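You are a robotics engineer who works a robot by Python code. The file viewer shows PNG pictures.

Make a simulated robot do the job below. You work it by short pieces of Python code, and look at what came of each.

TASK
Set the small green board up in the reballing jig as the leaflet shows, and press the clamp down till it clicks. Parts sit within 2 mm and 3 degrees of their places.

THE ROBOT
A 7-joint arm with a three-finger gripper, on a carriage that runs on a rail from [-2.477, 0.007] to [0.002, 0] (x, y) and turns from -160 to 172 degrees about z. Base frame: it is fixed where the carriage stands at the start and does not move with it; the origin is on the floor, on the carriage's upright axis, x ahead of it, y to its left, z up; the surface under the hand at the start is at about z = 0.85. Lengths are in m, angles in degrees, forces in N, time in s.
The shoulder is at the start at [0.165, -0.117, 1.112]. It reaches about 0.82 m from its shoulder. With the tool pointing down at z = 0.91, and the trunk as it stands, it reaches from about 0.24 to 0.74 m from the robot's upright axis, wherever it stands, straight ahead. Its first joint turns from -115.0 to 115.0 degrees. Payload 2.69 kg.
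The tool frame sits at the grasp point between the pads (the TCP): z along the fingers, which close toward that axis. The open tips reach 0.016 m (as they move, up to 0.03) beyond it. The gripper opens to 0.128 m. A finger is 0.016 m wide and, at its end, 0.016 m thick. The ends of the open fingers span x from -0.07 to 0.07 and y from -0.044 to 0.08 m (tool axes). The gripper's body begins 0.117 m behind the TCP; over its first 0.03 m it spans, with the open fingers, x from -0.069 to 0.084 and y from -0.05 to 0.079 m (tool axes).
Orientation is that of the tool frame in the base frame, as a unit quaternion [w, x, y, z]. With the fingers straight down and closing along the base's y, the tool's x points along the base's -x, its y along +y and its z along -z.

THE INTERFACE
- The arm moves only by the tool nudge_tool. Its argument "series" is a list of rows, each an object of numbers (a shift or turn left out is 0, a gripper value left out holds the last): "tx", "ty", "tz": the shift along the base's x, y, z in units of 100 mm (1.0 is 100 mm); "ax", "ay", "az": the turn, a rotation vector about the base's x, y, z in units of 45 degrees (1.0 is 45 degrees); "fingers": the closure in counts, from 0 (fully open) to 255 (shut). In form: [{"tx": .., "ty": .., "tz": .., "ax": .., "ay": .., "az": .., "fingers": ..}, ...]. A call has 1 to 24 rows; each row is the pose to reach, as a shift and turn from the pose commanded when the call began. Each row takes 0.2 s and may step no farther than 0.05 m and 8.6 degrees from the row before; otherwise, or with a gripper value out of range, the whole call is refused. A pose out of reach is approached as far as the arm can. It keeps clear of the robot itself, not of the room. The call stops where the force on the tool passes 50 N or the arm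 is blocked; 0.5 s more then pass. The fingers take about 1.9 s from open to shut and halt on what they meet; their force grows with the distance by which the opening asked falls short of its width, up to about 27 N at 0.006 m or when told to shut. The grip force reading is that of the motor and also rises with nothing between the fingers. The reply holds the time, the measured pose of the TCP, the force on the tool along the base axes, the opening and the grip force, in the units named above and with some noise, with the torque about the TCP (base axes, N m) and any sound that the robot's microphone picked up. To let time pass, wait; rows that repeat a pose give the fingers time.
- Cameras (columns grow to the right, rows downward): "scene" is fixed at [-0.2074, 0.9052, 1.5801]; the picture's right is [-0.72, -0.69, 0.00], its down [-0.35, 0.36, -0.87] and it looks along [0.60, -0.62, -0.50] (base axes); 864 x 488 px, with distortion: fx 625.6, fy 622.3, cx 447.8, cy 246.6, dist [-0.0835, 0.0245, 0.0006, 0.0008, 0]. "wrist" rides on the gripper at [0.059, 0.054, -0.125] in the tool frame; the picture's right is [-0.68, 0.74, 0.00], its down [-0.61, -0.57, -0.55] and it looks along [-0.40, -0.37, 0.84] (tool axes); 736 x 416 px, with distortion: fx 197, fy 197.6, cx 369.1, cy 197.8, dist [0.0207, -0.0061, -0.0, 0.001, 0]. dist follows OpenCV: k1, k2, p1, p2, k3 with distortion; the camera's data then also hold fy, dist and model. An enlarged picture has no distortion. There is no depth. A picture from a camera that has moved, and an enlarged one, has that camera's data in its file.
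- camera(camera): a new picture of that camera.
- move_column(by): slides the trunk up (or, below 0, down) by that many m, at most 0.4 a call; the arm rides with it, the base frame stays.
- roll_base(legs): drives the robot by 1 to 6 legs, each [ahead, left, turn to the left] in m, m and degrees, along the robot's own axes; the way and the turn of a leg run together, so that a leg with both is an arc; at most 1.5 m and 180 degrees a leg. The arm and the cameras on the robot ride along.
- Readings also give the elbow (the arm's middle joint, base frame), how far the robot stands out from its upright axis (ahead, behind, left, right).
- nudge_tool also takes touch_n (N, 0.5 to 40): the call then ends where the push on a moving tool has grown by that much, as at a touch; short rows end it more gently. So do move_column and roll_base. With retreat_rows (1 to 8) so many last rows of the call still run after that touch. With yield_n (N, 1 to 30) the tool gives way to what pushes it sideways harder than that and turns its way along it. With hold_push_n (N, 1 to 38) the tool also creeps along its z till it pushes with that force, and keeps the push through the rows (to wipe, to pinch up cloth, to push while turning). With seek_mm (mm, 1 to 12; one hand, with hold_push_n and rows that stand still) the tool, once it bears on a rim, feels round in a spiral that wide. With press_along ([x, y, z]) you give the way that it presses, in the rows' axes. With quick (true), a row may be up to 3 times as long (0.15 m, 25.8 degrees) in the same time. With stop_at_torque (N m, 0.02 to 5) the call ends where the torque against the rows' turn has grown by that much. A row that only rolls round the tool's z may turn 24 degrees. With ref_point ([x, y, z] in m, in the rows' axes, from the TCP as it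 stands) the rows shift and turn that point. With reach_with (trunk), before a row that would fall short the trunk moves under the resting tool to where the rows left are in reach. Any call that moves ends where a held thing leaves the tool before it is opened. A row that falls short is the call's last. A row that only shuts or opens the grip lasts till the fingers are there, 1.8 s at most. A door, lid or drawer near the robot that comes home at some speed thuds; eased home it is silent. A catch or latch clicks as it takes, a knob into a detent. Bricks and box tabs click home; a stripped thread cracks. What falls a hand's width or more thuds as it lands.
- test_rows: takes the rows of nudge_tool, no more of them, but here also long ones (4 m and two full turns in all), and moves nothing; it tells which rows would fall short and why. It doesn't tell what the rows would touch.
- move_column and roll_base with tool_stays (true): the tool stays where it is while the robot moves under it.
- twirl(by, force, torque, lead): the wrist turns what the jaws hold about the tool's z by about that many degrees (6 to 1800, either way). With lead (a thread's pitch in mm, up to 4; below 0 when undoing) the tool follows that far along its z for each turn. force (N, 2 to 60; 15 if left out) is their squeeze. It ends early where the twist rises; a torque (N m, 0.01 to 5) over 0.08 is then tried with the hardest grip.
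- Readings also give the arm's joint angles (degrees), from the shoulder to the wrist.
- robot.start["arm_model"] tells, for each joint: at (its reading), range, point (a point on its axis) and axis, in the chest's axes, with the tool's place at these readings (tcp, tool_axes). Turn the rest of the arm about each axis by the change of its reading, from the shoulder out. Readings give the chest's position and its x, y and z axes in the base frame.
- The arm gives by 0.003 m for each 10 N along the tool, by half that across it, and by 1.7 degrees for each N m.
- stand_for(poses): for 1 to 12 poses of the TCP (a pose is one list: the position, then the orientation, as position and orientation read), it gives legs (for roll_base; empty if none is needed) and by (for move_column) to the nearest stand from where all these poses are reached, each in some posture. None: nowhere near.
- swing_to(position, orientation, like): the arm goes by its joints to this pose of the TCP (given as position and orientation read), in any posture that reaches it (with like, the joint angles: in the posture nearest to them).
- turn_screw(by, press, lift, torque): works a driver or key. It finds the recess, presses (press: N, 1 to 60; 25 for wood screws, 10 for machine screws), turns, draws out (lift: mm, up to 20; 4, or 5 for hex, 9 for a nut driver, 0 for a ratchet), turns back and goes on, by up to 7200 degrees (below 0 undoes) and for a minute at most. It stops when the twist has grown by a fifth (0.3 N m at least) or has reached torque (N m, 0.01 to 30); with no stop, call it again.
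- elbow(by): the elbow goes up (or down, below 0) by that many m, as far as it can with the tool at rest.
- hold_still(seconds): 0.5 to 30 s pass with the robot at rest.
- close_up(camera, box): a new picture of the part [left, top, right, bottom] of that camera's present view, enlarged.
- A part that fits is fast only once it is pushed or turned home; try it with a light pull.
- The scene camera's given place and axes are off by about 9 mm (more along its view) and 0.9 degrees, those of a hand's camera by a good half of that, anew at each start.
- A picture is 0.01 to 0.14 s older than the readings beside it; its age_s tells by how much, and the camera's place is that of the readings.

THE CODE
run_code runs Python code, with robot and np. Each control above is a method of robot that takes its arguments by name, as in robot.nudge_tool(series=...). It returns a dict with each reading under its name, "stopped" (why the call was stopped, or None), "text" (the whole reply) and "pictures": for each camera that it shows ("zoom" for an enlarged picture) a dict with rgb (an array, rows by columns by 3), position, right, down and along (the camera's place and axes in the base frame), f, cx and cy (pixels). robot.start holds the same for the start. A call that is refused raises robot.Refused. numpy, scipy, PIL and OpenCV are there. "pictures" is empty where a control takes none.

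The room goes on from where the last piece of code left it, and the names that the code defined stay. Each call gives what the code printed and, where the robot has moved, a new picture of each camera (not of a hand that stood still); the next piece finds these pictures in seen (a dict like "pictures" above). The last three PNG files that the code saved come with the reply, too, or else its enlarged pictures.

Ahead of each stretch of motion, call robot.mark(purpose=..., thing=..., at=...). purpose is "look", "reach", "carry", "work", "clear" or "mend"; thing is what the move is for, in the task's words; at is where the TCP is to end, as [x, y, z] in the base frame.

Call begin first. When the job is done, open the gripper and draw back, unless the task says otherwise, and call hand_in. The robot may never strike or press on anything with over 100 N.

Request:
begin()

```text
The code runs in /workdir/runs/start0.
time_s: 0.0
position: [0.5368, -0.1224, 1.105]
orientation: [0.0, 0.0, 1.0, 0.0]
ft_force: [-0.7, 0.7, -0.6]
moment: [-0.02, 0.0, -0.03]
width: 0.1281
grasp_force: 0.0
joint angles: [48.0, -47.2, 21.1, 78.0, -29.4, 97.0, -30.3]
elbow: [0.3018, -0.1189, 1.3853]
trunk travel left (down, up): [-0.749, 0.241]
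robot x, y, heading: [-0.0026, 0.0007, 0.1]
stands out: [0.617, 2.688, 0.222, 0.219]
chest position: [0.0001, 0.0007, 1.1317]
chest axes: [[1.0, 0.0, 0.0], [0.0, 1.0, 0.0], [0.0, 0.0, 1.0]]
at 0 s; pictures: scene, wrist
```

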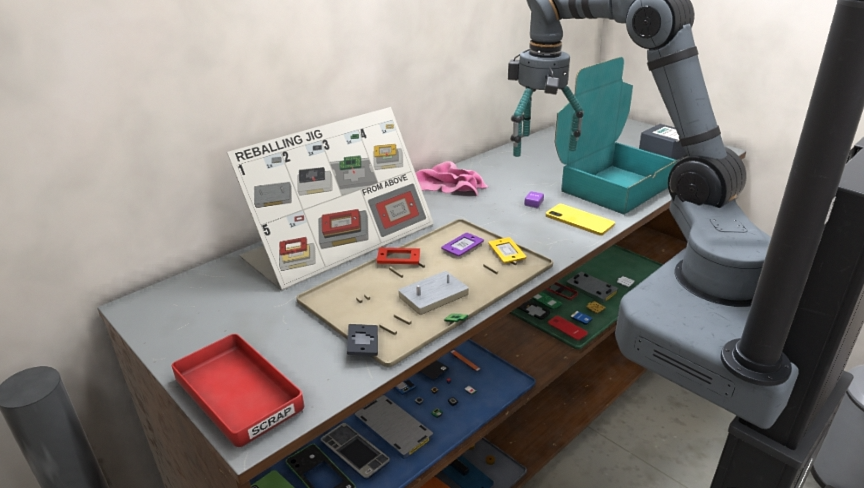

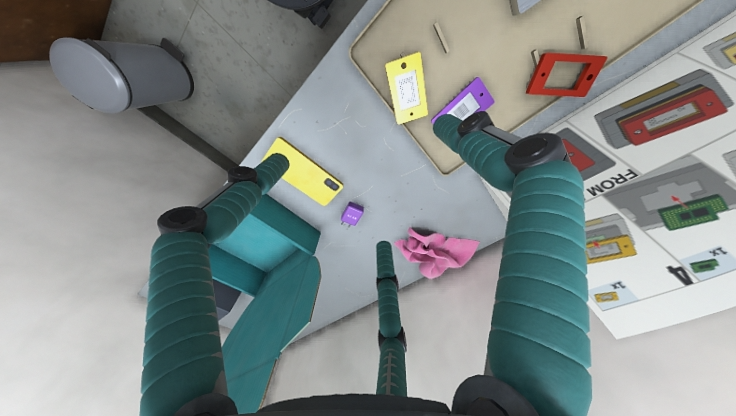

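```python
from PIL import Image
import cv2, json
print(robot.start.keys())
print(robot.start['arm_model'])
def sv(p,name):
    Image.fromarray(p['rgb']).save(name)
def zoom(cam,box,name=None):
    r=robot.close_up(camera=cam,box=box)
    p=r['pictures']['zoom']
    if name: sv(p,name)
    return p
z1=zoom('scene',[220,100,440,295],'z1.png')
print({k:v for k,v in z1.items() if k!='rgb'}, z1['rgb'].shape)
z2=zoom('scene',[290,210,560,370],'z2.png')
```

```text
dict_keys(['stopped', 'text', 'time_s', 'position', 'orientation', 'ft_force', 'moment', 'width', 'grasp_force', 'joint angles', 'elbow', 'trunk travel left (down, up)', 'robot x, y, heading', 'stands out', 'chest position', 'chest axes', 'pictures', 'arm_model'])
{'at': [48.0, -47.15, 21.12, 78.01, -29.43, 96.97, -30.28], 'range': [[-112.0, 112.0], [-135.0, 135.0], [-18.0, 155.0], [2.0, 147.0], [-164.0, 164.0], [-164.0, 164.0], [-172.0, 172.0]], 'point': [[0.06, 0.0, -0.1], [0.1651, -0.1167, -0.02], [0.1651, -0.1167, 0.0], [0.3013, -0.1187, 0.2553], [0.3805, -0.1198, 0.2781], [0.537, -0.1221, 0.253], [0.537, -0.1221, 0.183]], 'axis': [[0.0, 0.0, -1.0], [0.0, 0.0, -1.0], [0.0147, 0.9999, 0.0], [0.0147, 0.9999, 0.0], [0.9872, -0.0145, -0.1586], [0.4374, 0.7478, -0.4994], [0.0005, 0.0007, -1.0]], 'slides': [False, False, False, False, False, False, False], 'tcp': [0.5371, -0.1219, -0.027], 'tool_axes': [[-1.0, 0.0008, -0.0005], [0.0008, 1.0, 0.0007], [0.0005, 0.0007, -1.0]]}
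{'position': array([-0.2074,  0.9052,  1.5801]), 'right': array([-0.72 , -0.694,  0.   ]), 'down': array([-0.3471,  0.36  , -0.866 ]), 'along': array([ 0.601 , -0.6235, -0.5001]), 'f': 1529.0, 'cx': 724.5, 'cy': 366.1, 'age_s': 0.04} (486, 864, 3)
at 0 s; pictures: z1.png, z2.png
```

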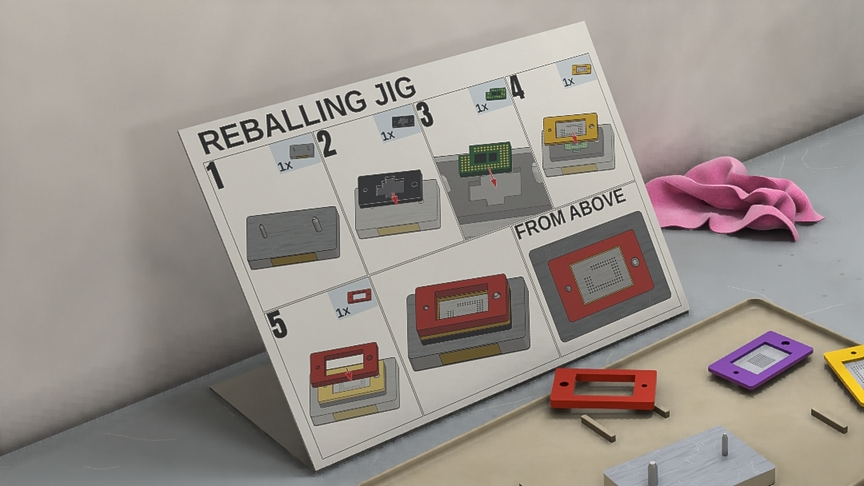

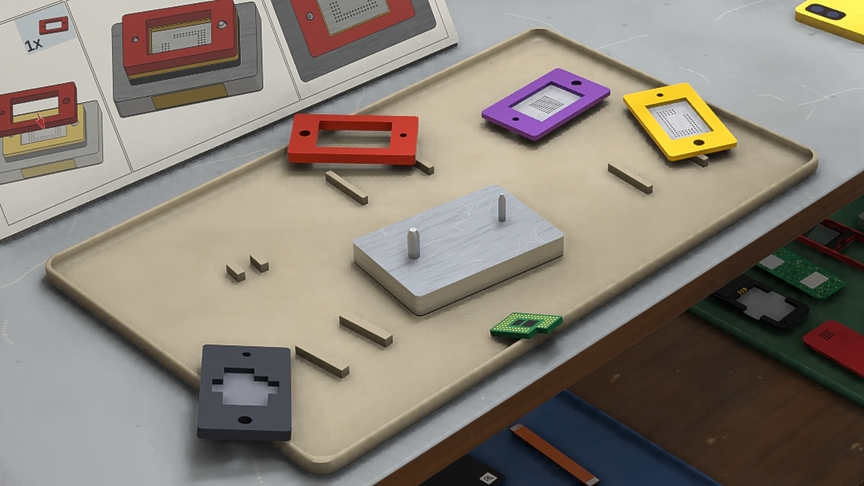

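```python
a=zoom('scene',[235,145,345,215],'a.png')
b=zoom('scene',[320,125,410,195],'b.png')
c=zoom('scene',[300,170,430,255],'c.png')
```

```text
at 0 s; pictures: a.png, b.png, c.png
```

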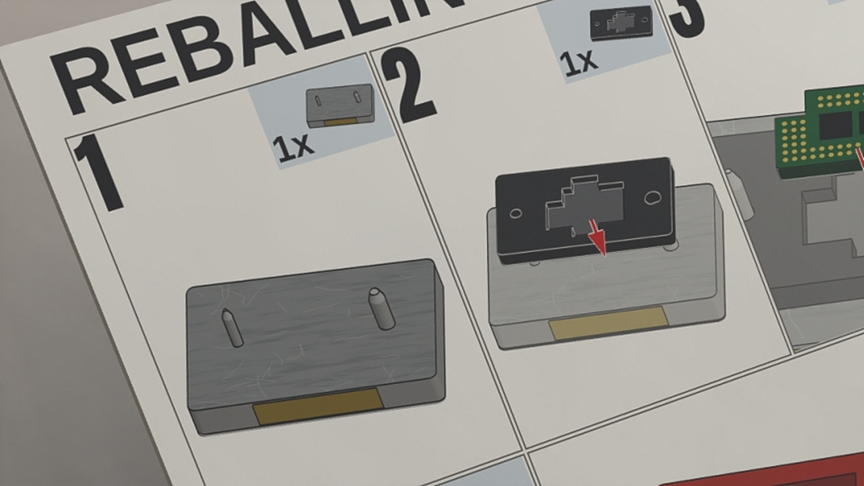

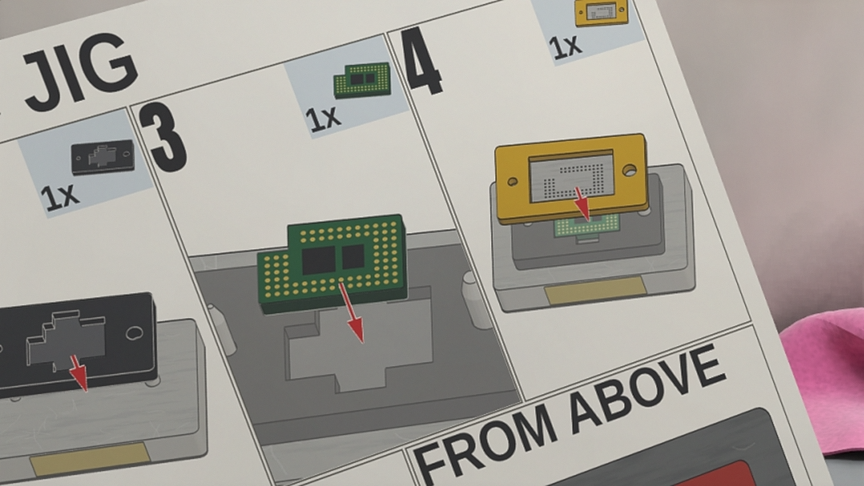

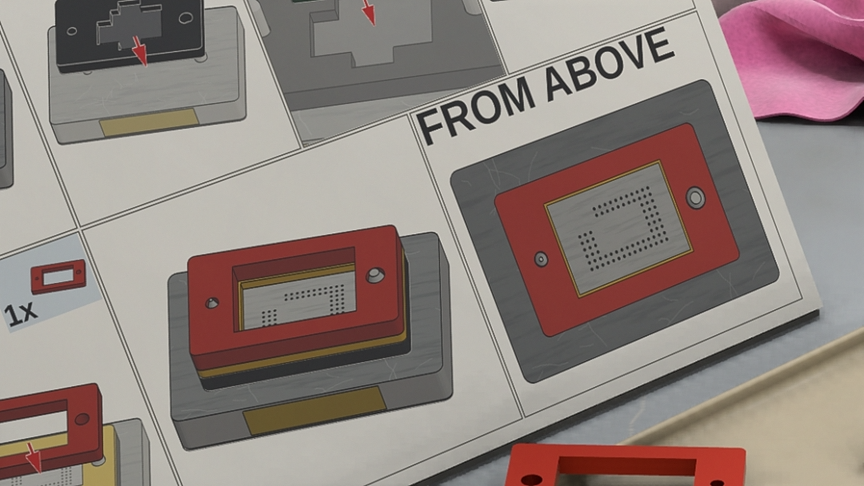

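```python
def zc(cam,cx,cy,w,name=None):
    h=w*488/864 if cam=='scene' else w*416/736
    return zoom(cam,[int(round(cx-w/2)),int(round(cy-h/2)),int(round(cx+w/2)),int(round(cy+h/2))],name)
zb=zc('scene',434,292,100,'a.png')
zh=zc('scene',362,341,90,'b.png')
zg=zc('scene',456,319,60,'c.png')
for z in (zb,zh,zg): print({k:v for k,v in z.items() if k!='rgb'}, z['rgb'].shape)
```

```text
{'position': array([-0.2074,  0.9052,  1.5801]), 'right': array([-0.72 , -0.694,  0.   ]), 'down': array([-0.3471,  0.36  , -0.866 ]), 'along': array([ 0.601 , -0.6235, -0.5001]), 'f': 5391.8, 'cx': 551.6, 'cy': -151.1, 'age_s': 0.04} (486, 864, 3)
{'position': array([-0.2074,  0.9052,  1.5801]), 'right': array([-0.72 , -0.694,  0.   ]), 'down': array([-0.3471,  0.36  , -0.866 ]), 'along': array([ 0.601 , -0.6235, -0.5001]), 'f': 5947.8, 'cx': 1252.1, 'cy': -663.4, 'age_s': 0.04} (486, 864, 3)
{'position': array([-0.2074,  0.9052,  1.5801]), 'right': array([-0.72 , -0.694,  0.   ]), 'down': array([-0.3471,  0.36  , -0.866 ]), 'along': array([ 0.601 , -0.6235, -0.5001]), 'f': 8880.6, 'cx': 314.9, 'cy': -791.3, 'age_s': 0.04} (486, 864, 3)
at 0 s; pictures: a.png, b.png, c.png
```

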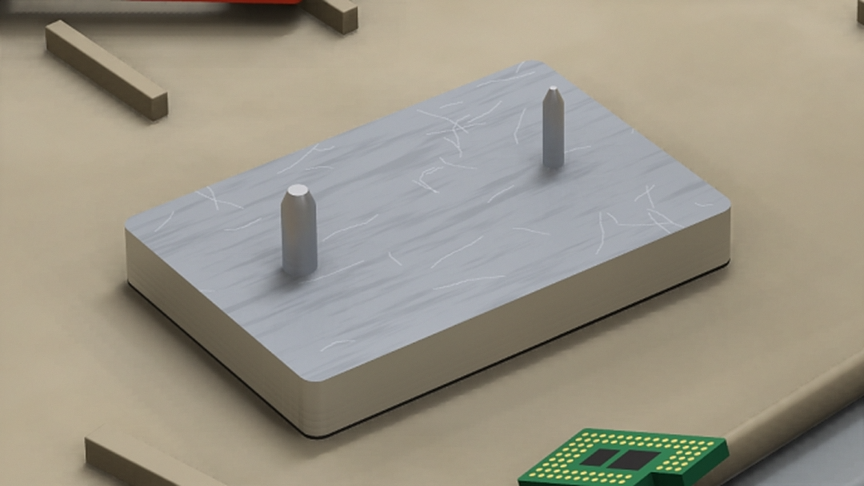

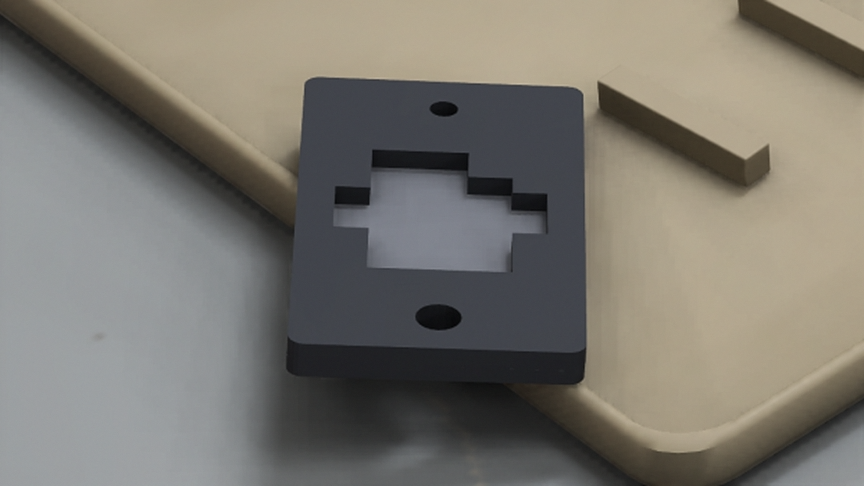

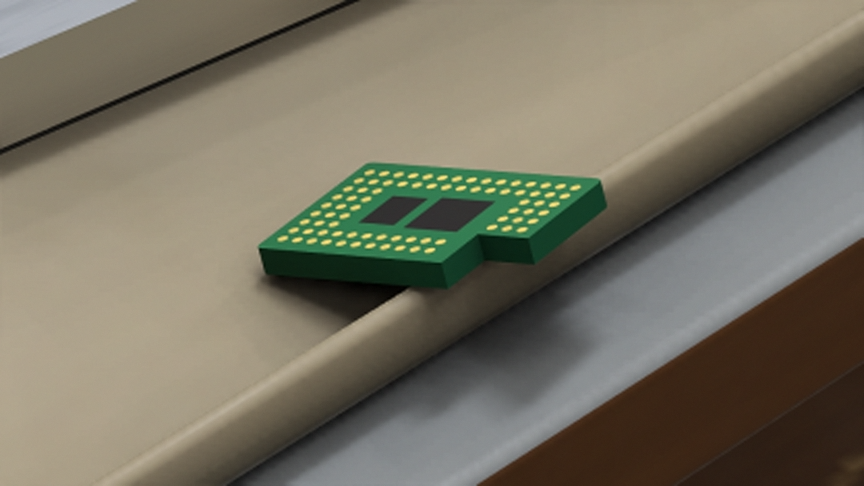

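```python
zr=zc('scene',399,257,80,'a.png')
zp=zc('scene',463,244,80,'b.png')
zy=zc('scene',507,250,80,'c.png')
```

```text
at 0 s; pictures: a.png, b.png, c.png
```

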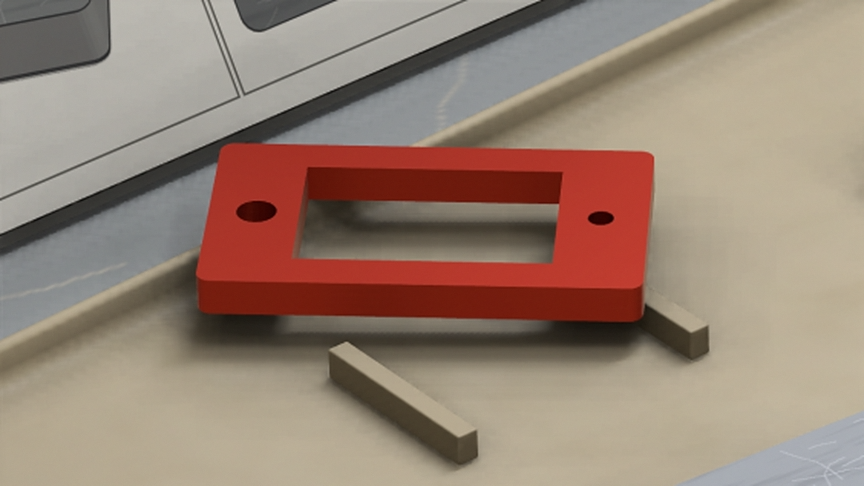

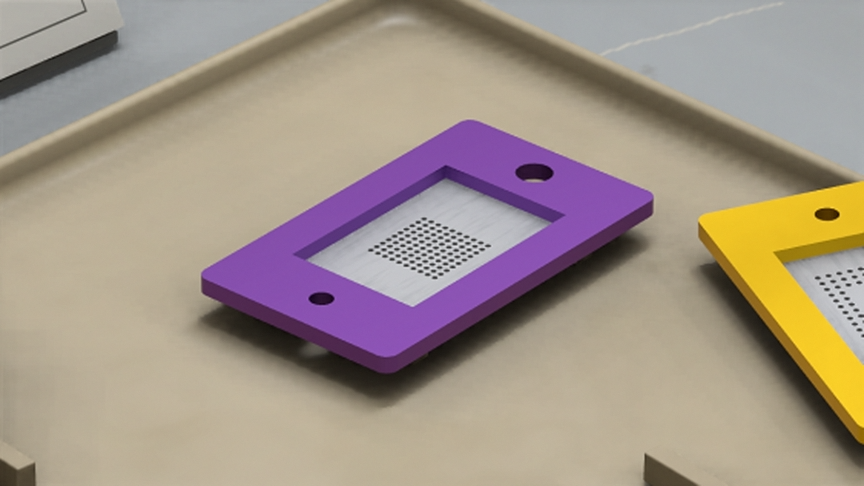

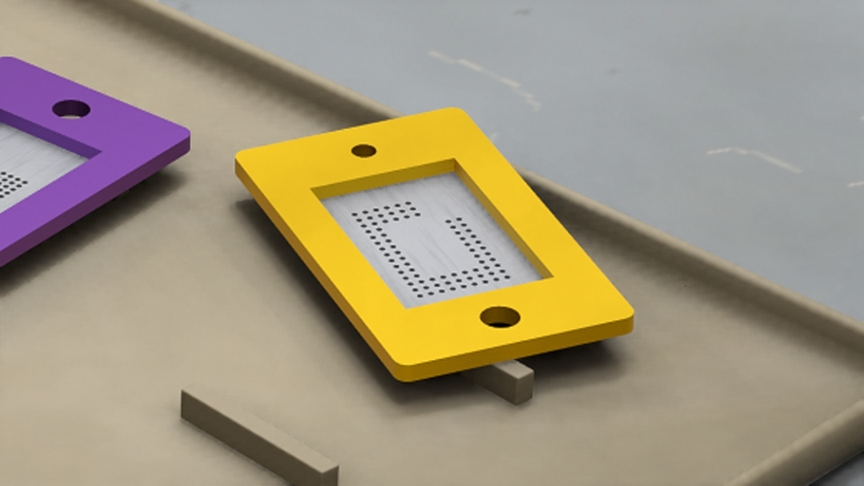

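```python
zgr=zc('scene',548,110,190,'a.png')
zgr2=zc('scene',548,130,110,'b.png')
def ray(p,u,v):
    d=p['along']+p['right']*(u-p['cx'])/p['f']+p['down']*(v-p['cy'])/p.get('fy',p['f'])
    return np.array(p['position']),d/np.linalg.norm(d)
def onz(p,u,v,z):
    o,d=ray(p,u,v); return o+d*(z-o[2])/d[2]
np.set_printoptions(precision=4,suppress=True,linewidth=150)
print('base',[onz(zb,*q,0.87) for q in [(299,270),(553,163),(118,224),(532,56),(738,206),(312,386)]])
print('holder',[onz(zh,*q,0.868) for q in [(438,317),(443,108),(305,76),(584,86),(586,352),(286,343)]])
print('green',[onz(zg,*q,0.862) for q in [(259,247),(367,162),(602,179),(530,237),(477,234),(443,262)]])
print('red',[onz(zr,*q,0.868) for q in [(256,211),(600,218),(221,142),(655,151),(644,289),(195,279)]])
print('yellow',[onz(zy,*q,0.865) for q in [(500,317),(363,151),(231,153),(458,105),(639,316),(400,369)]])
print({k:v for k,v in robot.start['pictures']['wrist'].items() if k!='rgb'})
w0=zc('wrist',480,70,250,'c.png')
print({k:v for k,v in w0.items() if k!='rgb'}, w0['rgb'].shape)
```

```text
base [array([0.5526, 0.2012, 0.87  ]), array([0.5415, 0.1278, 0.87  ]), array([0.597 , 0.2175, 0.87  ]), array([0.5785, 0.0969, 0.87  ]), array([0.4972, 0.1108, 0.87  ]), array([0.5173, 0.2309, 0.87  ])]
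holder [array([0.5041, 0.3855, 0.868 ]), array([0.553 , 0.3443, 0.868 ]), array([0.5806, 0.3566, 0.868 ]), array([0.5385, 0.3205, 0.868 ]), array([0.4766, 0.3729, 0.868 ]), array([0.5186, 0.4098, 0.868 ])]
green [array([0.4672, 0.2161, 0.862 ]), array([0.4701, 0.1921, 0.862 ]), array([0.4444, 0.1728, 0.862 ]), array([0.4425, 0.1892, 0.862 ]), array([0.4481, 0.1937, 0.862 ]), array([0.4471, 0.2014, 0.862 ])]
red [array([0.7309, 0.1428, 0.868 ]), array([0.6761, 0.0941, 0.868 ]), array([0.7586, 0.1288, 0.868 ]), array([0.6881, 0.0663, 0.868 ]), array([0.6485, 0.1076, 0.868 ]), array([0.7189, 0.1699, 0.868 ])]
yellow [array([ 0.5146, -0.0543,  0.865 ]), array([ 0.5811, -0.0891,  0.865 ]), array([ 0.6015, -0.0682,  0.865 ]), array([ 0.5792, -0.1199,  0.865 ]), array([ 0.4937, -0.075 ,  0.865 ]), array([ 0.5164, -0.0234,  0.865 ])]
{'position': array([ 0.4768, -0.0664,  1.2291]), 'right': array([0.6769, 0.7361, 0.0004]), 'down': array([ 0.6154, -0.5661,  0.5484]), 'along': array([ 0.4039, -0.3709, -0.8362]), 'f': 197.0, 'cx': 369.1, 'cy': 197.8, 'fy': 197.6, 'dist': array([ 0.0207, -0.0061, -0.    ,  0.001 ,  0.    ]), 'model': 'radial', 'age_s': 0.048}
Traceback (most recent call last):
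  File "code5", line 16, in <module>
    w0=zc('wrist',480,70,250,'c.png')
  File "code3", line 4, in zc
    return zoom(cam,[int(round(cx-w/2)),int(round(cy-h/2)),int(round(cx+w/2)),int(round(cy+h/2))],name)
  File "code1", line 9, in zoom
    r=robot.close_up(camera=cam,box=box)
Refused: -1 is not a number from 0 to 416
at 0 s; pictures: a.png, b.png
```

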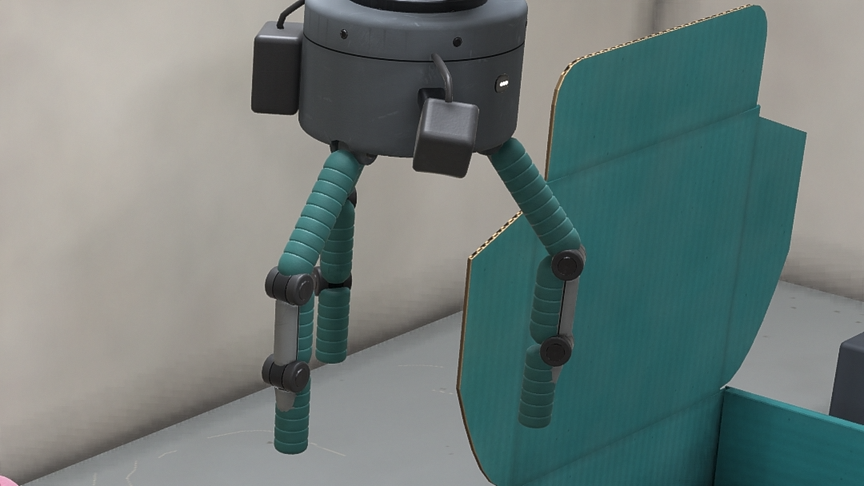

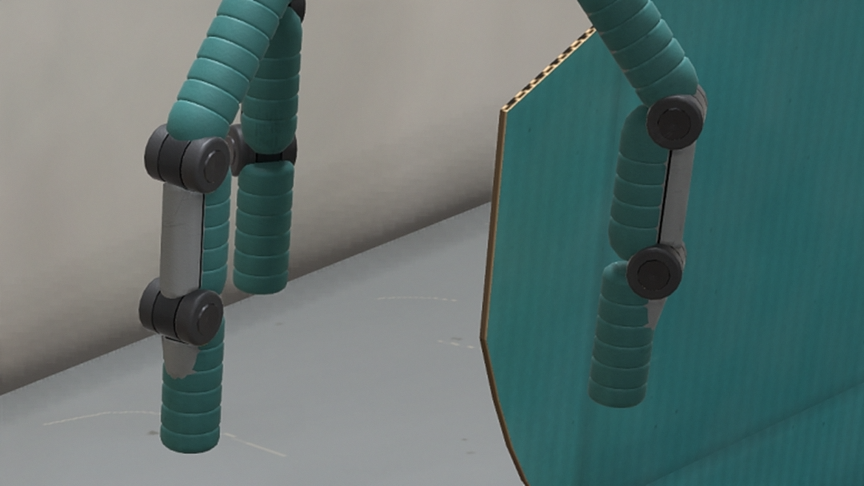

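```python
def zc(cam,cx,cy,w,name=None):
    W,H=(864,488) if cam=='scene' else (736,416)
    h=w*H/W
    cx=min(max(cx,w/2),W-w/2); cy=min(max(cy,h/2),H-h/2)
    r=robot.close_up(camera=cam,box=[int(round(cx-w/2)),int(round(cy-h/2)),int(round(cx+w/2)),int(round(cy+h/2))])
    p=dict(r['pictures']['zoom']); p['cam']=cam; p['tcp']=np.array(r['position']) if 'position' in r else None; p['q']=np.array(r['orientation']) if 'orientation' in r else None
    p['reply']={k:v for k,v in r.items() if k!='pictures'}
    if name: sv(p,name)
    return p
w0=zc('wrist',480,70,250,'a.png')
wy=zc('wrist',406,88,140,'b.png')
wr=zc('wrist',567,70,120,'c.png')
for w in (w0,wy,wr): print({k:v for k,v in w.items() if k!='rgb'}, w['rgb'].shape)
```

```text
{'position': array([ 0.4768, -0.0664,  1.2291]), 'right': array([0.6769, 0.7361, 0.0004]), 'down': array([ 0.6154, -0.5661,  0.5484]), 'along': array([ 0.4039, -0.3709, -0.8362]), 'f': 590.2, 'cx': 42.5, 'cy': 582.2, 'age_s': 0.048, 'cam': 'wrist', 'tcp': None, 'q': None, 'reply': {'stopped': None, 'text': '3.00 times; it has an f, cx and cy of its own', '3.00 times; it has an f, cx and cy of its own': ''}} (416, 736, 3)
{'position': array([ 0.4768, -0.0664,  1.2291]), 'right': array([0.6769, 0.7361, 0.0004]), 'down': array([ 0.6154, -0.5661,  0.5484]), 'along': array([ 0.4039, -0.3709, -0.8362]), 'f': 1039.0, 'cx': 175.6, 'cy': 779.9, 'age_s': 0.048, 'cam': 'wrist', 'tcp': None, 'q': None, 'reply': {'stopped': None, 'text': '5.27 times; it has an f, cx and cy of its own', '5.27 times; it has an f, cx and cy of its own': ''}} (416, 736, 3)
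{'position': array([ 0.4768, -0.0664,  1.2291]), 'right': array([0.6769, 0.7361, 0.0004]), 'down': array([ 0.6154, -0.5661,  0.5484]), 'along': array([ 0.4039, -0.3709, -0.8362]), 'f': 1225.4, 'cx': -839.9, 'cy': 986.4, 'age_s': 0.048, 'cam': 'wrist', 'tcp': None, 'q': None, 'reply': {'stopped': None, 'text': '6.22 times; it has an f, cx and cy of its own', '6.22 times; it has an f, cx and cy of its own': ''}} (416, 736, 3)
at 0 s; pictures: a.png, b.png, c.png
```

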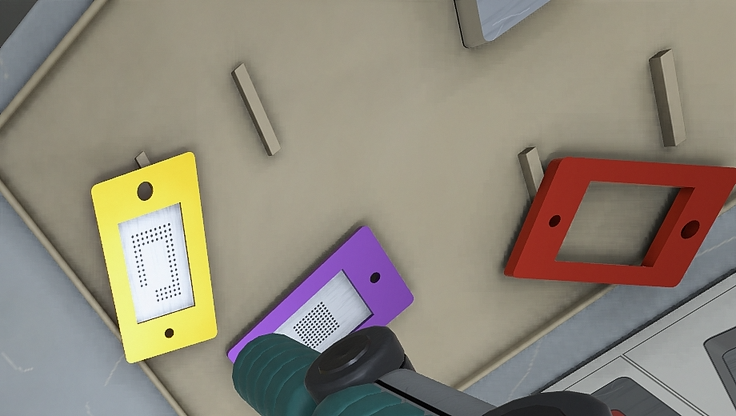

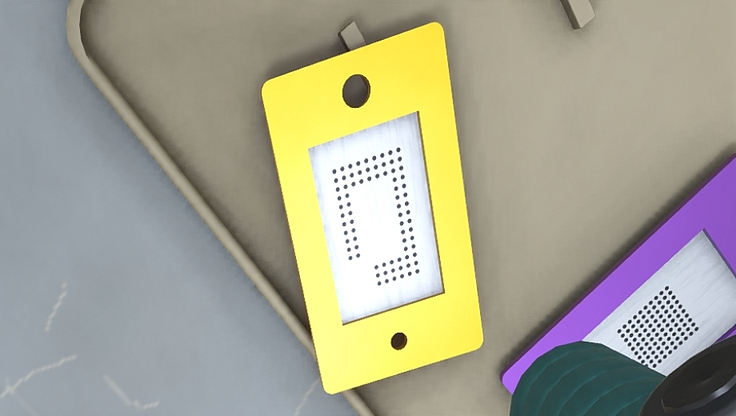

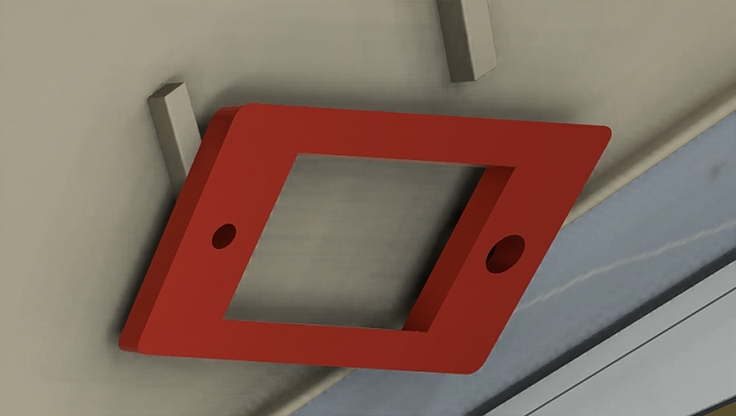

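```python
for i in range(4):
    r=robot.camera(camera='wrist')
    p=r['pictures']['wrist']
    print({k:v for k,v in r.items() if k!='pictures'}, p['position'],p['right'],p['along'])
print(robot.start['position'],robot.start['orientation'])
print({k:v for k,v in robot.start['pictures']['scene'].items() if k!='rgb'})
print([m for m in dir(robot) if not m.startswith('_')])
wf=zc('wrist',370,190,300,'a.png')
wb=zc('wrist',540,20,160,'b.png')
```

```text
{'stopped': None, 'text': 'taken', 'taken': ''} [ 0.4768 -0.0664  1.2291] [0.6769 0.7361 0.0004] [ 0.4039 -0.3709 -0.8362]
{'stopped': None, 'text': 'taken', 'taken': ''} [ 0.4768 -0.0664  1.2291] [0.6769 0.7361 0.0004] [ 0.4039 -0.3709 -0.8362]
{'stopped': None, 'text': 'taken', 'taken': ''} [ 0.4768 -0.0664  1.2291] [0.6769 0.7361 0.0004] [ 0.4039 -0.3709 -0.8362]
{'stopped': None, 'text': 'taken', 'taken': ''} [ 0.4768 -0.0664  1.2291] [0.6769 0.7361 0.0004] [ 0.4039 -0.3709 -0.8362]
[0.5368, -0.1224, 1.105] [0.0, 0.0, 1.0, 0.0]
{'position': array([-0.2074,  0.9052,  1.5801]), 'right': array([-0.72 , -0.694,  0.   ]), 'down': array([-0.3471,  0.36  , -0.866 ]), 'along': array([ 0.601 , -0.6235, -0.5001]), 'f': 625.6, 'cx': 447.8, 'cy': 246.6, 'fy': 622.3, 'dist': array([-0.0835,  0.0245,  0.0006,  0.0008,  0.    ]), 'model': 'radial', 'age_s': 0.04}
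['Refused', 'start']
at 0 s; pictures: a.png, b.png
```

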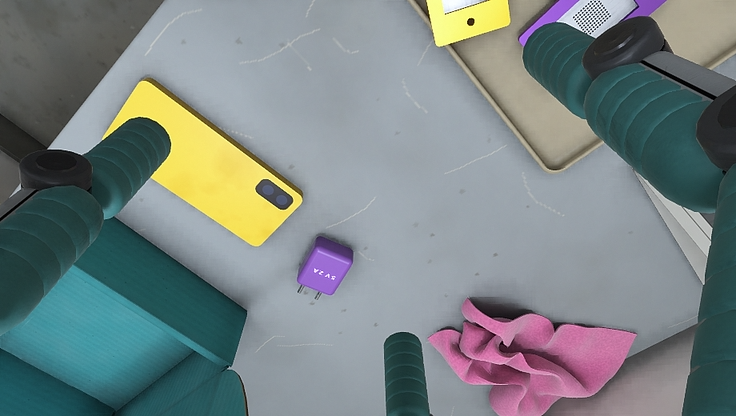

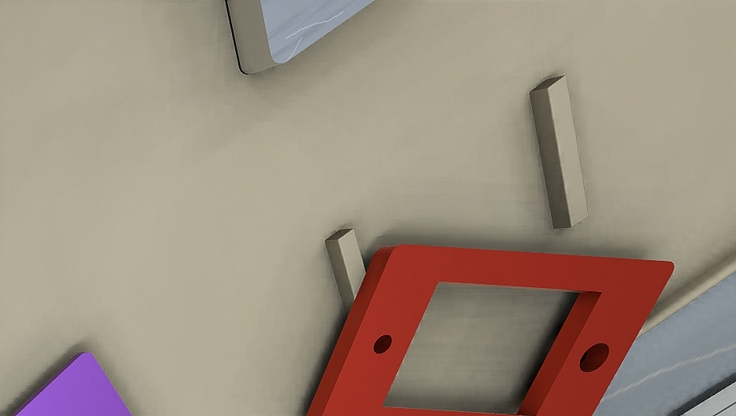

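```python
src = r'''
import numpy as np, cv2
from scipy.spatial.transform import Rotation as Rot
from scipy.optimize import least_squares
from scipy.ndimage import map_coordinates, gaussian_filter1d
from PIL import Image
# all lengths in mm, angles in deg
P={}; PRI={}; VIEWS={}; STOPS={}; OBJ={}; EDG={}; PTS=[]
def rv(w): return Rot.from_rotvec(np.radians(w)).as_matrix()
def setp(n,v,sig=None,mean=None):
    P[n]=np.array(v,float)
    if sig is not None: PRI[n]=(np.array(v if mean is None else mean,float),np.ones(len(P[n]))*np.array(sig,float))
def ortho(R):
    u,s,vt=np.linalg.svd(R); return u@vt
def q2R(q): return Rot.from_quat([q[1],q[2],q[3],q[0]]).as_matrix()
def R2q(R):
    q=Rot.from_matrix(R).as_quat(); return [q[3],q[0],q[1],q[2]]
def addview(n,p,cam,stop):
    VIEWS[n]=dict(img=p['rgb'],cam=cam,stop=stop,R0=ortho(np.c_[p['right'],p['down'],p['along']]),p0=np.array(p['position'])*1000,f=p['f'],cx=p['cx'],cy=p['cy'])
def addstop(n,r,sig=(0.3,0.08)):
    STOPS[n]=dict(p=np.array(r['position'])*1000,R=q2R(r['orientation']),w=r['width']*1000,r={k:v for k,v in r.items() if k!='pictures'})
    setp('st_'+n,np.zeros(6),[sig[0]]*3+[sig[1]]*3)
def toolpose(n):
    s=STOPS[n]; d=P['st_'+n]
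    return rv(d[3:])@s['R'], s['p']+d[:3]
def campose(v):
    c=P[v['cam']]
    R=v['R0']@rv(c[3:]); p=v['p0']+v['R0']@c[:3]
    if v['cam']=='wrist':
        s=STOPS[v['stop']]; d=P['st_'+v['stop']]; D=rv(d[3:])
        R=D@R; p=s['p']+d[:3]+D@(p-s['p'])
    return R,p
def proj(v,X,cp=None):
    R,p=cp if cp is not None else campose(v)
    Y=(np.atleast_2d(X)-p)@R
    return np.c_[v['cx']+v['f']*Y[:,0]/Y[:,2], v['cy']+v['f']*Y[:,1]/Y[:,2]]
def backp(v,uv,R=np.eye(3),t=np.zeros(3),z=0):
    Rc,p=campose(v); d=Rc@np.array([(uv[0]-v['cx'])/v['f'],(uv[1]-v['cy'])/v['f'],1])
    o=R.T@(p-t); d=R.T@d
    return o+d*(z-o[2])/d[2]
def e2R(e): return Rot.from_euler('ZYX',e,degrees=True).as_matrix()   # yaw,pitch,roll
def R2e(R): return Rot.from_matrix(R).as_euler('ZYX',degrees=True)
FLIP=np.diag([-1.,1,-1])
def objpose(o,stop=None):
    ob=OBJ[o]; x=P[ob['pose']] if ob.get('pose') else np.zeros(6)
    R=e2R(x[3:]); t=x[:3]
    par=ob.get('parent')
    if par=='tool':   # upright hand frame: tool axes turned so z is up
        Rt,pt=toolpose(stop); Rt=Rt@FLIP; return Rt@R, pt+Rt@t
    if par:
        Rp,pp=objpose(par,stop); return Rp@R, pp+Rp@t
    return R,t
def line(a,b,n,m=0.08):
    a=np.array(a,float); b=np.array(b,float); s=np.linspace(m,1-m,n)[:,None]
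    return a+(b-a)*s, np.tile((b-a)/np.linalg.norm(b-a),(n,1))
def circ(c,r,n,a0=0,a1=360):
    a=np.radians(a0+(a1-a0)*(np.arange(n)+.5)/n); z=0*a
    return np.array(c,float)+r*np.c_[np.cos(a),np.sin(a),z], np.c_[-np.sin(a),np.cos(a),z]
def sil(c,r,z0,z1,n,cam,side):
    d=np.array(cam[:2])-np.array(c[:2]); D=np.linalg.norm(d); a=np.arctan2(d[1],d[0])+side*np.arccos(min(r/D,1))
    q=np.array(c[:2])+r*np.array([np.cos(a),np.sin(a)])
    return line([*q,z0],[*q,z1],n,0)
class M:
    def __init__(s): s.X=[];s.T=[];s.V=[];s.N=[]
    def add(s,name,xt,vis=True):
        s.X.append(xt[0]); s.T.append(xt[1]); s.V.append(np.ones(len(xt[0]),bool)&vis); s.N+= [name]*len(xt[0])
    def out(s): return np.vstack(s.X),np.vstack(s.T),np.concatenate(s.V),np.array(s.N)
def poly(m,name,pts,ns,z=0,cam=None,inner=False,mg=None):
    for i in range(len(pts)):
        a=np.array([*pts[i],z],float); b=np.array([*pts[(i+1)%len(pts)],z],float); vis=True
        if cam is not None:
            t=(b-a)/np.linalg.norm(b-a); nrm=np.array([t[1],-t[0],0])*(-1 if inner else 1); c=cam-(a+b)/2
            vis=nrm@c/np.linalg.norm(c)>0.2
        m.add(name+str(i),line(a,b,ns[i],mg if mg else max(0.08,0.6/ns[i])),vis)
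def rect(L,W): return [(-L/2,-W/2),(L/2,-W/2),(L/2,W/2),(-L/2,W/2)]
def plate(m,d,cam):
    L,W,T,rs,rl=d[:5]; h=P['pitch'][0]/2
    poly(m,'top',rect(L,W),[20,12,20,12],mg=0.1); poly(m,'bot',rect(L,W),[12,8,12,8],-T,cam,mg=0.1)
    m.add('hs',circ([-h,0,0],rs,14)); m.add('hl',circ([h,0,0],rl,18))
def m_frame(d,cam):
    m=M(); plate(m,d,cam); poly(m,'win',rect(d[5],d[6]),[12,8,12,8]); return m.out()
def pocket(d):
    a,b,nx,ny,sw,sy=d[5:11]; a/=2;b/=2
    return [(-a,-b),(-sw,-b),(-sw,-sy),(sw,-sy),(sw,-b),(a,-b),(a,b),(sw,b),(sw,sy),(-sw,sy),(-sw,b),(nx,b),(nx,ny),(-a,ny)]
def m_holder(d,cam):
    m=M(); plate(m,d,cam); poly(m,'pk',pocket(d),[4,3,4,3,4,9,4,3,4,3,1,3,3,7]); return m.out()
def boardpoly(d):
    a,b,T,nx,ny=d[:5]; a/=2;b/=2
    return [(-a,-b),(a,-b),(a,b),(nx,b),(nx,ny),(-a,ny)]
def m_board(d,cam):
    m=M(); ns=[18,14,14,5,5,9]; poly(m,'top',boardpoly(d),ns); poly(m,'bot',boardpoly(d),ns,-d[2],cam); return m.out()
def m_base(d,cam):
    L,W,T,rs,rl,H,ts,tl=d[:8]; h=P['pitch'][0]/2; m=M()
    poly(m,'top',rect(L,W),[24,16,24,16],mg=0.1); poly(m,'bot',rect(L,W),[12,8,12,8],-T,cam,mg=0.1)
    for nm,x,r,rt in (('s',-h,rs,ts),('l',h,rl,tl)):
        for sd in (1,-1): m.add('pin'+nm,sil([x,0],r,3,H-7,8,cam,sd))
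        m.add('tip'+nm,circ([x,0,H],rt,10))
    return m.out()
def m_fing(d,cam):
    R,e,r=d[:3]; m=M()
    for i,a in enumerate((90,210,330)):
        c=R*np.array([np.cos(np.radians(a)),np.sin(np.radians(a))])
        for sd in (1,-1): m.add('f%d'%i,sil(c,r,-e+3,-e+19,10,cam,sd))
        dd=cam[:2]-c; a0=np.degrees(np.arctan2(dd[1],dd[0])); k=P['fround'][0]
        X,T=circ([*c,-e+k],r-k,10,a0-55,a0+55)
        vd=X-cam; n=np.cross(T,vd); n/=np.linalg.norm(n,axis=1)[:,None]; n*=-np.sign(n[:,2:3])
        m.add('e%d'%i,(X+k*n,T))
    return m.out()
def model_world(o,v,cp=None):
    ob=OBJ[o]; R,t=objpose(o,v['stop']); cp=cp if cp is not None else campose(v)
    X,T,V,N=ob['fn'](P[ob['dims']].copy(),R.T@(cp[1]-t))
    return X@R.T+t,T@R.T,V,N
def tealmask(img,dil=5):
    h=cv2.cvtColor(cv2.GaussianBlur(img,(0,0),1.2),cv2.COLOR_RGB2HSV)
    m=((h[...,0]>=82)&(h[...,0]<=100)&(h[...,1]>85)).astype(np.uint8)
    m=cv2.morphologyEx(m,cv2.MORPH_OPEN,np.ones((5,5),np.uint8))
    return cv2.dilate(m,np.ones((2*dil+1,2*dil+1),np.uint8))>0
def detect(vn,o,k=6,skip=(),only=None,thr=2.5,mask=None,occ=None,w=1.0):
    v=VIEWS[vn]; X,T,V,N=model_world(o,v); uv=proj(v,X); t=proj(v,X+0.1*T)-uv; t/=np.linalg.norm(t,axis=1)[:,None]; n=np.c_[-t[:,1],t[:,0]]
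    img=v['img'].astype(np.float32); H,W=img.shape[:2]
    if mask is None and OBJ[o]['fn'] is not m_fing:
        if 'teal' not in v: v['teal']=tealmask(v['img'])
        mask=v['teal']
    if occ is not None: V=V&~occ(v,X)
    idx=[];obs=[];nn=[]
    s=np.arange(-k-4,k+4.01,0.25)
    for i in range(len(X)):
        if not V[i] or any(N[i].startswith(a) for a in skip) or (only and not any(N[i].startswith(a) for a in only)): continue
        if not(k+5<uv[i,0]<W-k-6 and k+5<uv[i,1]<H-k-6): continue
        if mask is not None and mask[int(uv[i,1]),int(uv[i,0])]: continue
        tt=np.arange(-1,1.1,1) if N[i][0] in 'he' or N[i].startswith('tip') else np.arange(-3,3.1,1)
        g=uv[i]+s[:,None,None]*n[i]+tt[None,:,None]*t[i]
        pr=np.stack([map_coordinates(img[...,c],[g[...,1],g[...,0]],order=1).mean(1) for c in range(3)],1)
        gr=gaussian_filter1d(pr,4,axis=0,order=1,mode='nearest')*4
        lum=gr@np.array([.299,.587,.114]); gm=np.sqrt(lum**2+0.15*((gr-lum[:,None])**2).sum(1))
        sc=gm*np.exp(-0.5*(s/(0.8*k))**2)
        pk=np.where((gm[1:-1]>=gm[:-2])&(gm[1:-1]>gm[2:])&(abs(s[1:-1])<=k))[0]+1
        if len(pk)==0: continue
        j=pk[np.argmax(sc[pk])]
        if gm[j]<thr: continue
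        dj=0.5*(gm[j-1]-gm[j+1])/(gm[j-1]-2*gm[j]+gm[j+1])
        idx.append(i); obs.append(uv[i]+(s[j]+0.25*dj)*n[i]); nn.append(n[i])
    EDG[(vn,o)]=dict(idx=np.array(idx,int),obs=np.array(obs).reshape(-1,2),n=np.array(nn).reshape(-1,2),kw=dict(skip=skip,only=only,thr=thr,occ=occ,w=w),w=w,N=N[np.array(idx,int)])
def redetect(keys,k):
    for key in keys: detect(*key,k=k,**EDG[key]['kw'])
def eres(key):
    e=EDG[key]; v=VIEWS[key[0]]; cp=campose(v)
    if len(e['idx'])==0: return np.zeros(0)
    X=model_world(key[1],v,cp)[0][e['idx']]
    return ((proj(v,X,cp)-e['obs'])*e['n']).sum(1)
def pres(pt):
    vn,o,fn,uv=pt; v=VIEWS[vn]
    if o is None: X=P[fn]
    else:
        R,t=objpose(o,v['stop']); X=np.atleast_2d(np.array(fn() if callable(fn) else fn,float))@R.T+t
    return (proj(v,X)-np.array(uv)).ravel()
def deps(vn,o):
    v=VIEWS[vn]; d={v['cam'],'pitch','fround'}
    if v['cam']=='wrist': d.add('st_'+v['stop'])
    while o:
        if o=='tool': d.add('st_'+v['stop']); break
        d|={OBJ[o].get('pose'),OBJ[o]['dims']}; o=OBJ[o].get('parent')
    return d
def solve(free,keys=(),pts=(),it=8,sig=1.0,psig=1.5,c=1.0,verbose=True):
    free=list(dict.fromkeys(free)); off={}; n=0
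    for f in free: off[f]=n; n+=len(P[f])
    terms=[(lambda k=k:eres(k),deps(*k),EDG[k]['w']/sig,c) for k in keys]+[(lambda p=p:pres(p),deps(p[0],p[1])|({p[2]} if p[1] is None else set()),1/psig,1e3) for p in pts]
    for _ in range(it):
        A=np.eye(n)*1e-6; b=np.zeros(n)
        for fn,dp,w,cc in terms:
            r=fn()
            if len(r)==0: continue
            J=np.zeros((len(r),n))
            for f in free:
                if f in dp:
                    for j in range(len(P[f])):
                        P[f][j]+=1e-4; J[:,off[f]+j]=(fn()-r)/1e-4; P[f][j]-=1e-4
            ww=w*w/(1+(r/cc)**2); A+=J.T@(J*ww[:,None]); b-=J.T@(ww*r)
        for f in free:
            if f in PRI:
                mu,sg=PRI[f]; i=np.arange(len(mu))+off[f]; A[i,i]+=1/sg**2; b[i]-=(P[f]-mu)/sg**2
        dx=np.linalg.solve(A,b)
        for f in free: P[f]+=dx[off[f]:off[f]+len(P[f])]
        if abs(dx).max()<2e-3: break
    sd=np.sqrt(np.diag(np.linalg.inv(A)))
    if verbose:
        for f in free: print(f,np.round(P[f],2),'+-',np.round(sd[off[f]:off[f]+len(P[f])],2))
        print({k:(len(eres(k)),round(float(np.median(abs(eres(k)))),2)) for k in keys if len(eres(k))})
        if pts: print('pts',[round(float(np.sqrt(np.mean(pres(p)**2))),1) for p in pts])
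def draw(vn,objs,name=None,sc=1):
    v=VIEWS[vn]; im=cv2.resize(v['img'],None,fx=sc,fy=sc,interpolation=cv2.INTER_CUBIC)
    def dot(u,col,r):
        if abs(u).max()<5000: cv2.circle(im,(int(((u[0]+.5)*sc-.5)*16),int(((u[1]+.5)*sc-.5)*16)),int(r*16),col,-1,cv2.LINE_AA,4)
    for o in objs:
        X,T,V,N=model_world(o,v)
        for u in proj(v,X[V]): dot(u,(255,0,255),1.6)
        if (vn,o) in EDG:
            for u in EDG[(vn,o)]['obs']: dot(u,(0,255,255),0.9)
    if name: Image.fromarray(im).save(name)
    return im
def mosaic(ims,name,cols=2):
    h=max(i.shape[0] for i in ims); w=max(i.shape[1] for i in ims); rows=-(-len(ims)//cols)
    out=np.zeros((rows*h,cols*w,3),np.uint8)
    for k,i in enumerate(ims): out[k//cols*h:k//cols*h+i.shape[0],k%cols*w:k%cols*w+i.shape[1]]=i
    Image.fromarray(out).save(name)
'''
exec(src)
addstop('s0',robot.start,(0.8,0.1))
setp('scene',np.zeros(6),[7,7,12,.7,.7,.7]); setp('wrist',np.zeros(6),[4,4,6,.4,.4,.4]); setp('pitch',[74],5); setp('fround',[2],1)
for n,p in dict(zb=zb,zh=zh,zg=zg,zr=zr,zy=zy,zp=zp,zf0=zgr2).items(): addview(n,p,'scene','s0')
for n,p in dict(w0=w0,wy=wy,wr=wr,wf=wf,wb=wb).items(): addview(n,p,'wrist','s0')
setp('d_red',[92,56,9,2.9,4.4,54,40],5); setp('d_yel',[92,56,5,2.9,4.4,50,36],5); setp('d_hol',[92,56,9,2.9,4.4,38,29,-10,5,5,21],5)
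setp('d_brd',[37,28,4,-10,5],5); setp('d_base',[120,80,16,2.5,4,24,1,2.4],5); setp('d_f0',[72,16,8],[0.3,0.5,0.3])
OBJ['red']=dict(fn=m_frame,dims='d_red',pose='p_red'); setp('p_red',[703,118,868,41,0,0])
OBJ['yel']=dict(fn=m_frame,dims='d_yel',pose='p_yel'); setp('p_yel',[548,-72,865,152,0,0])
OBJ['pur']=dict(fn=m_frame,dims='d_yel',pose='p_pur'); setp('p_pur',[*(onz(zp,430,235,.865)*1000),-70,0,0])
OBJ['hol']=dict(fn=m_holder,dims='d_hol',pose='p_hol'); setp('p_hol',[528,365,868,140,0,0])
OBJ['brd']=dict(fn=m_board,dims='d_brd',pose='p_brd'); setp('p_brd',[456,194,862,45,0,0])
OBJ['base']=dict(fn=m_base,dims='d_base',pose='p_base'); setp('p_base',[547,164,870,81,0,0],[50,50,50,50,.05,.05])
OBJ['f0']=dict(fn=m_fing,dims='d_f0',parent='tool')
def fpts(d):
    return lambda:[[P['pitch'][0]/2,0,0],[-P['pitch'][0]/2,0,0]]+[[*q,0] for q in rect(*P[d][5:7])]
# window corners: (-,-),(+,-),(+,+),(-,+)
pts=[('zr','red',fpts('d_red'),[(256,211),(600,218),(563,172),(308,167),(292,259),(554,264)]),
('wr','red',fpts('d_red'),[(505,254),(224,236),(224,319),(428,332),(515,167),(298,153)]),
('zy','yel',fpts('d_yel'),[(500,317),(363,151),(310,188),(406,309),(554,277),(455,158)]),
('wy','yel',fpts('d_yel'),[(356,91),(399,341),(445,293),(419,111),(308,148),(342,326)]),
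('zp','pur',fpts('d_yel'),[(534,172),(321,298),(413,307),(567,215),(446,165),(292,255)]),
('w0','pur',lambda:[[-P['pitch'][0]/2,0,0]],[(375,278)]),
('zb','base',lambda:[[P['pitch'][0]/2,0,P['d_base'][5]],[-P['pitch'][0]/2,0,P['d_base'][5]]]+[[*q,0] for q in rect(*P['d_base'][:2])],[(297,190),(554,88),(532,56),(118,224),(312,386),(738,206)]),
('wb','base',lambda:[[*rect(*P['d_base'][:2])[3],0]],[(274,69)]),
]
for i,a in enumerate((90,210,330)):
    R,t=objpose('f0','s0'); X=R@np.array([72*np.cos(np.radians(a)),72*np.sin(np.radians(a)),-16])+t
    print(a,proj(VIEWS['zf0'],X),proj(VIEWS['wf'],X))
solve(['scene','wrist','pitch','d_red','d_yel','d_base','p_red','p_yel','p_pur','p_base'],pts=pts)
mosaic([draw('zf0',['f0']),draw('wf',['f0']),draw('zb',['base']),draw('zr',['red'])],'a.png')
```

```text
90 [[132.8453 488.4838]] [[554.0376  51.3326]]
210 [[556.868  440.8255]] [[142.5056 142.2254]]
330 [[200.461  330.1714]] [[402.8679 349.063 ]]
scene [-106.13  -30.79   59.7    -3.51    4.27   -0.16] +- [ 5.79  5.55 10.74  0.25  0.27  0.37]
wrist [-34.05 -13.49  -6.14  -1.41   6.12  -6.04] +- [3.79 3.82 5.54 0.38 0.33 0.3 ]
pitch [69.51] +- [0.74]
d_red [92.   56.    9.    2.9   4.4  51.65 34.68] +- [5.   5.   5.   5.   5.   0.57 0.43]
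d_yel [92.   56.    5.    2.9   4.4  49.7  34.67] +- [5.   5.   5.   5.   5.   0.6  0.43]
d_base [115.67  65.36  16.     2.5    4.    19.94   1.     2.4 ] +- [1.24 0.84 5.   5.   5.   0.43 5.   5.  ]
p_red [648.06 176.67 861.25  51.43  -7.61  -0.03] +- [5.47 4.77 6.85 0.36 0.41 0.55]
p_yel [528.97 -38.87 826.47 155.16   0.66  -0.66] +- [5.09 4.74 7.12 0.37 0.47 0.72]
p_pur [601.51  27.24 839.98 -91.     0.9   -5.71] +- [5.35 4.71 7.04 0.46 0.44 0.71]
p_base [551.28 182.3  829.69  79.85   0.01  -0.03] +- [5.17 4.62 6.92 0.46 0.05 0.05]
{}
pts [11.4, 6.5, 8.8, 13.6, 2.6, 2.0, 13.2, 55.4]
at 0 s; pictures: a.png
```

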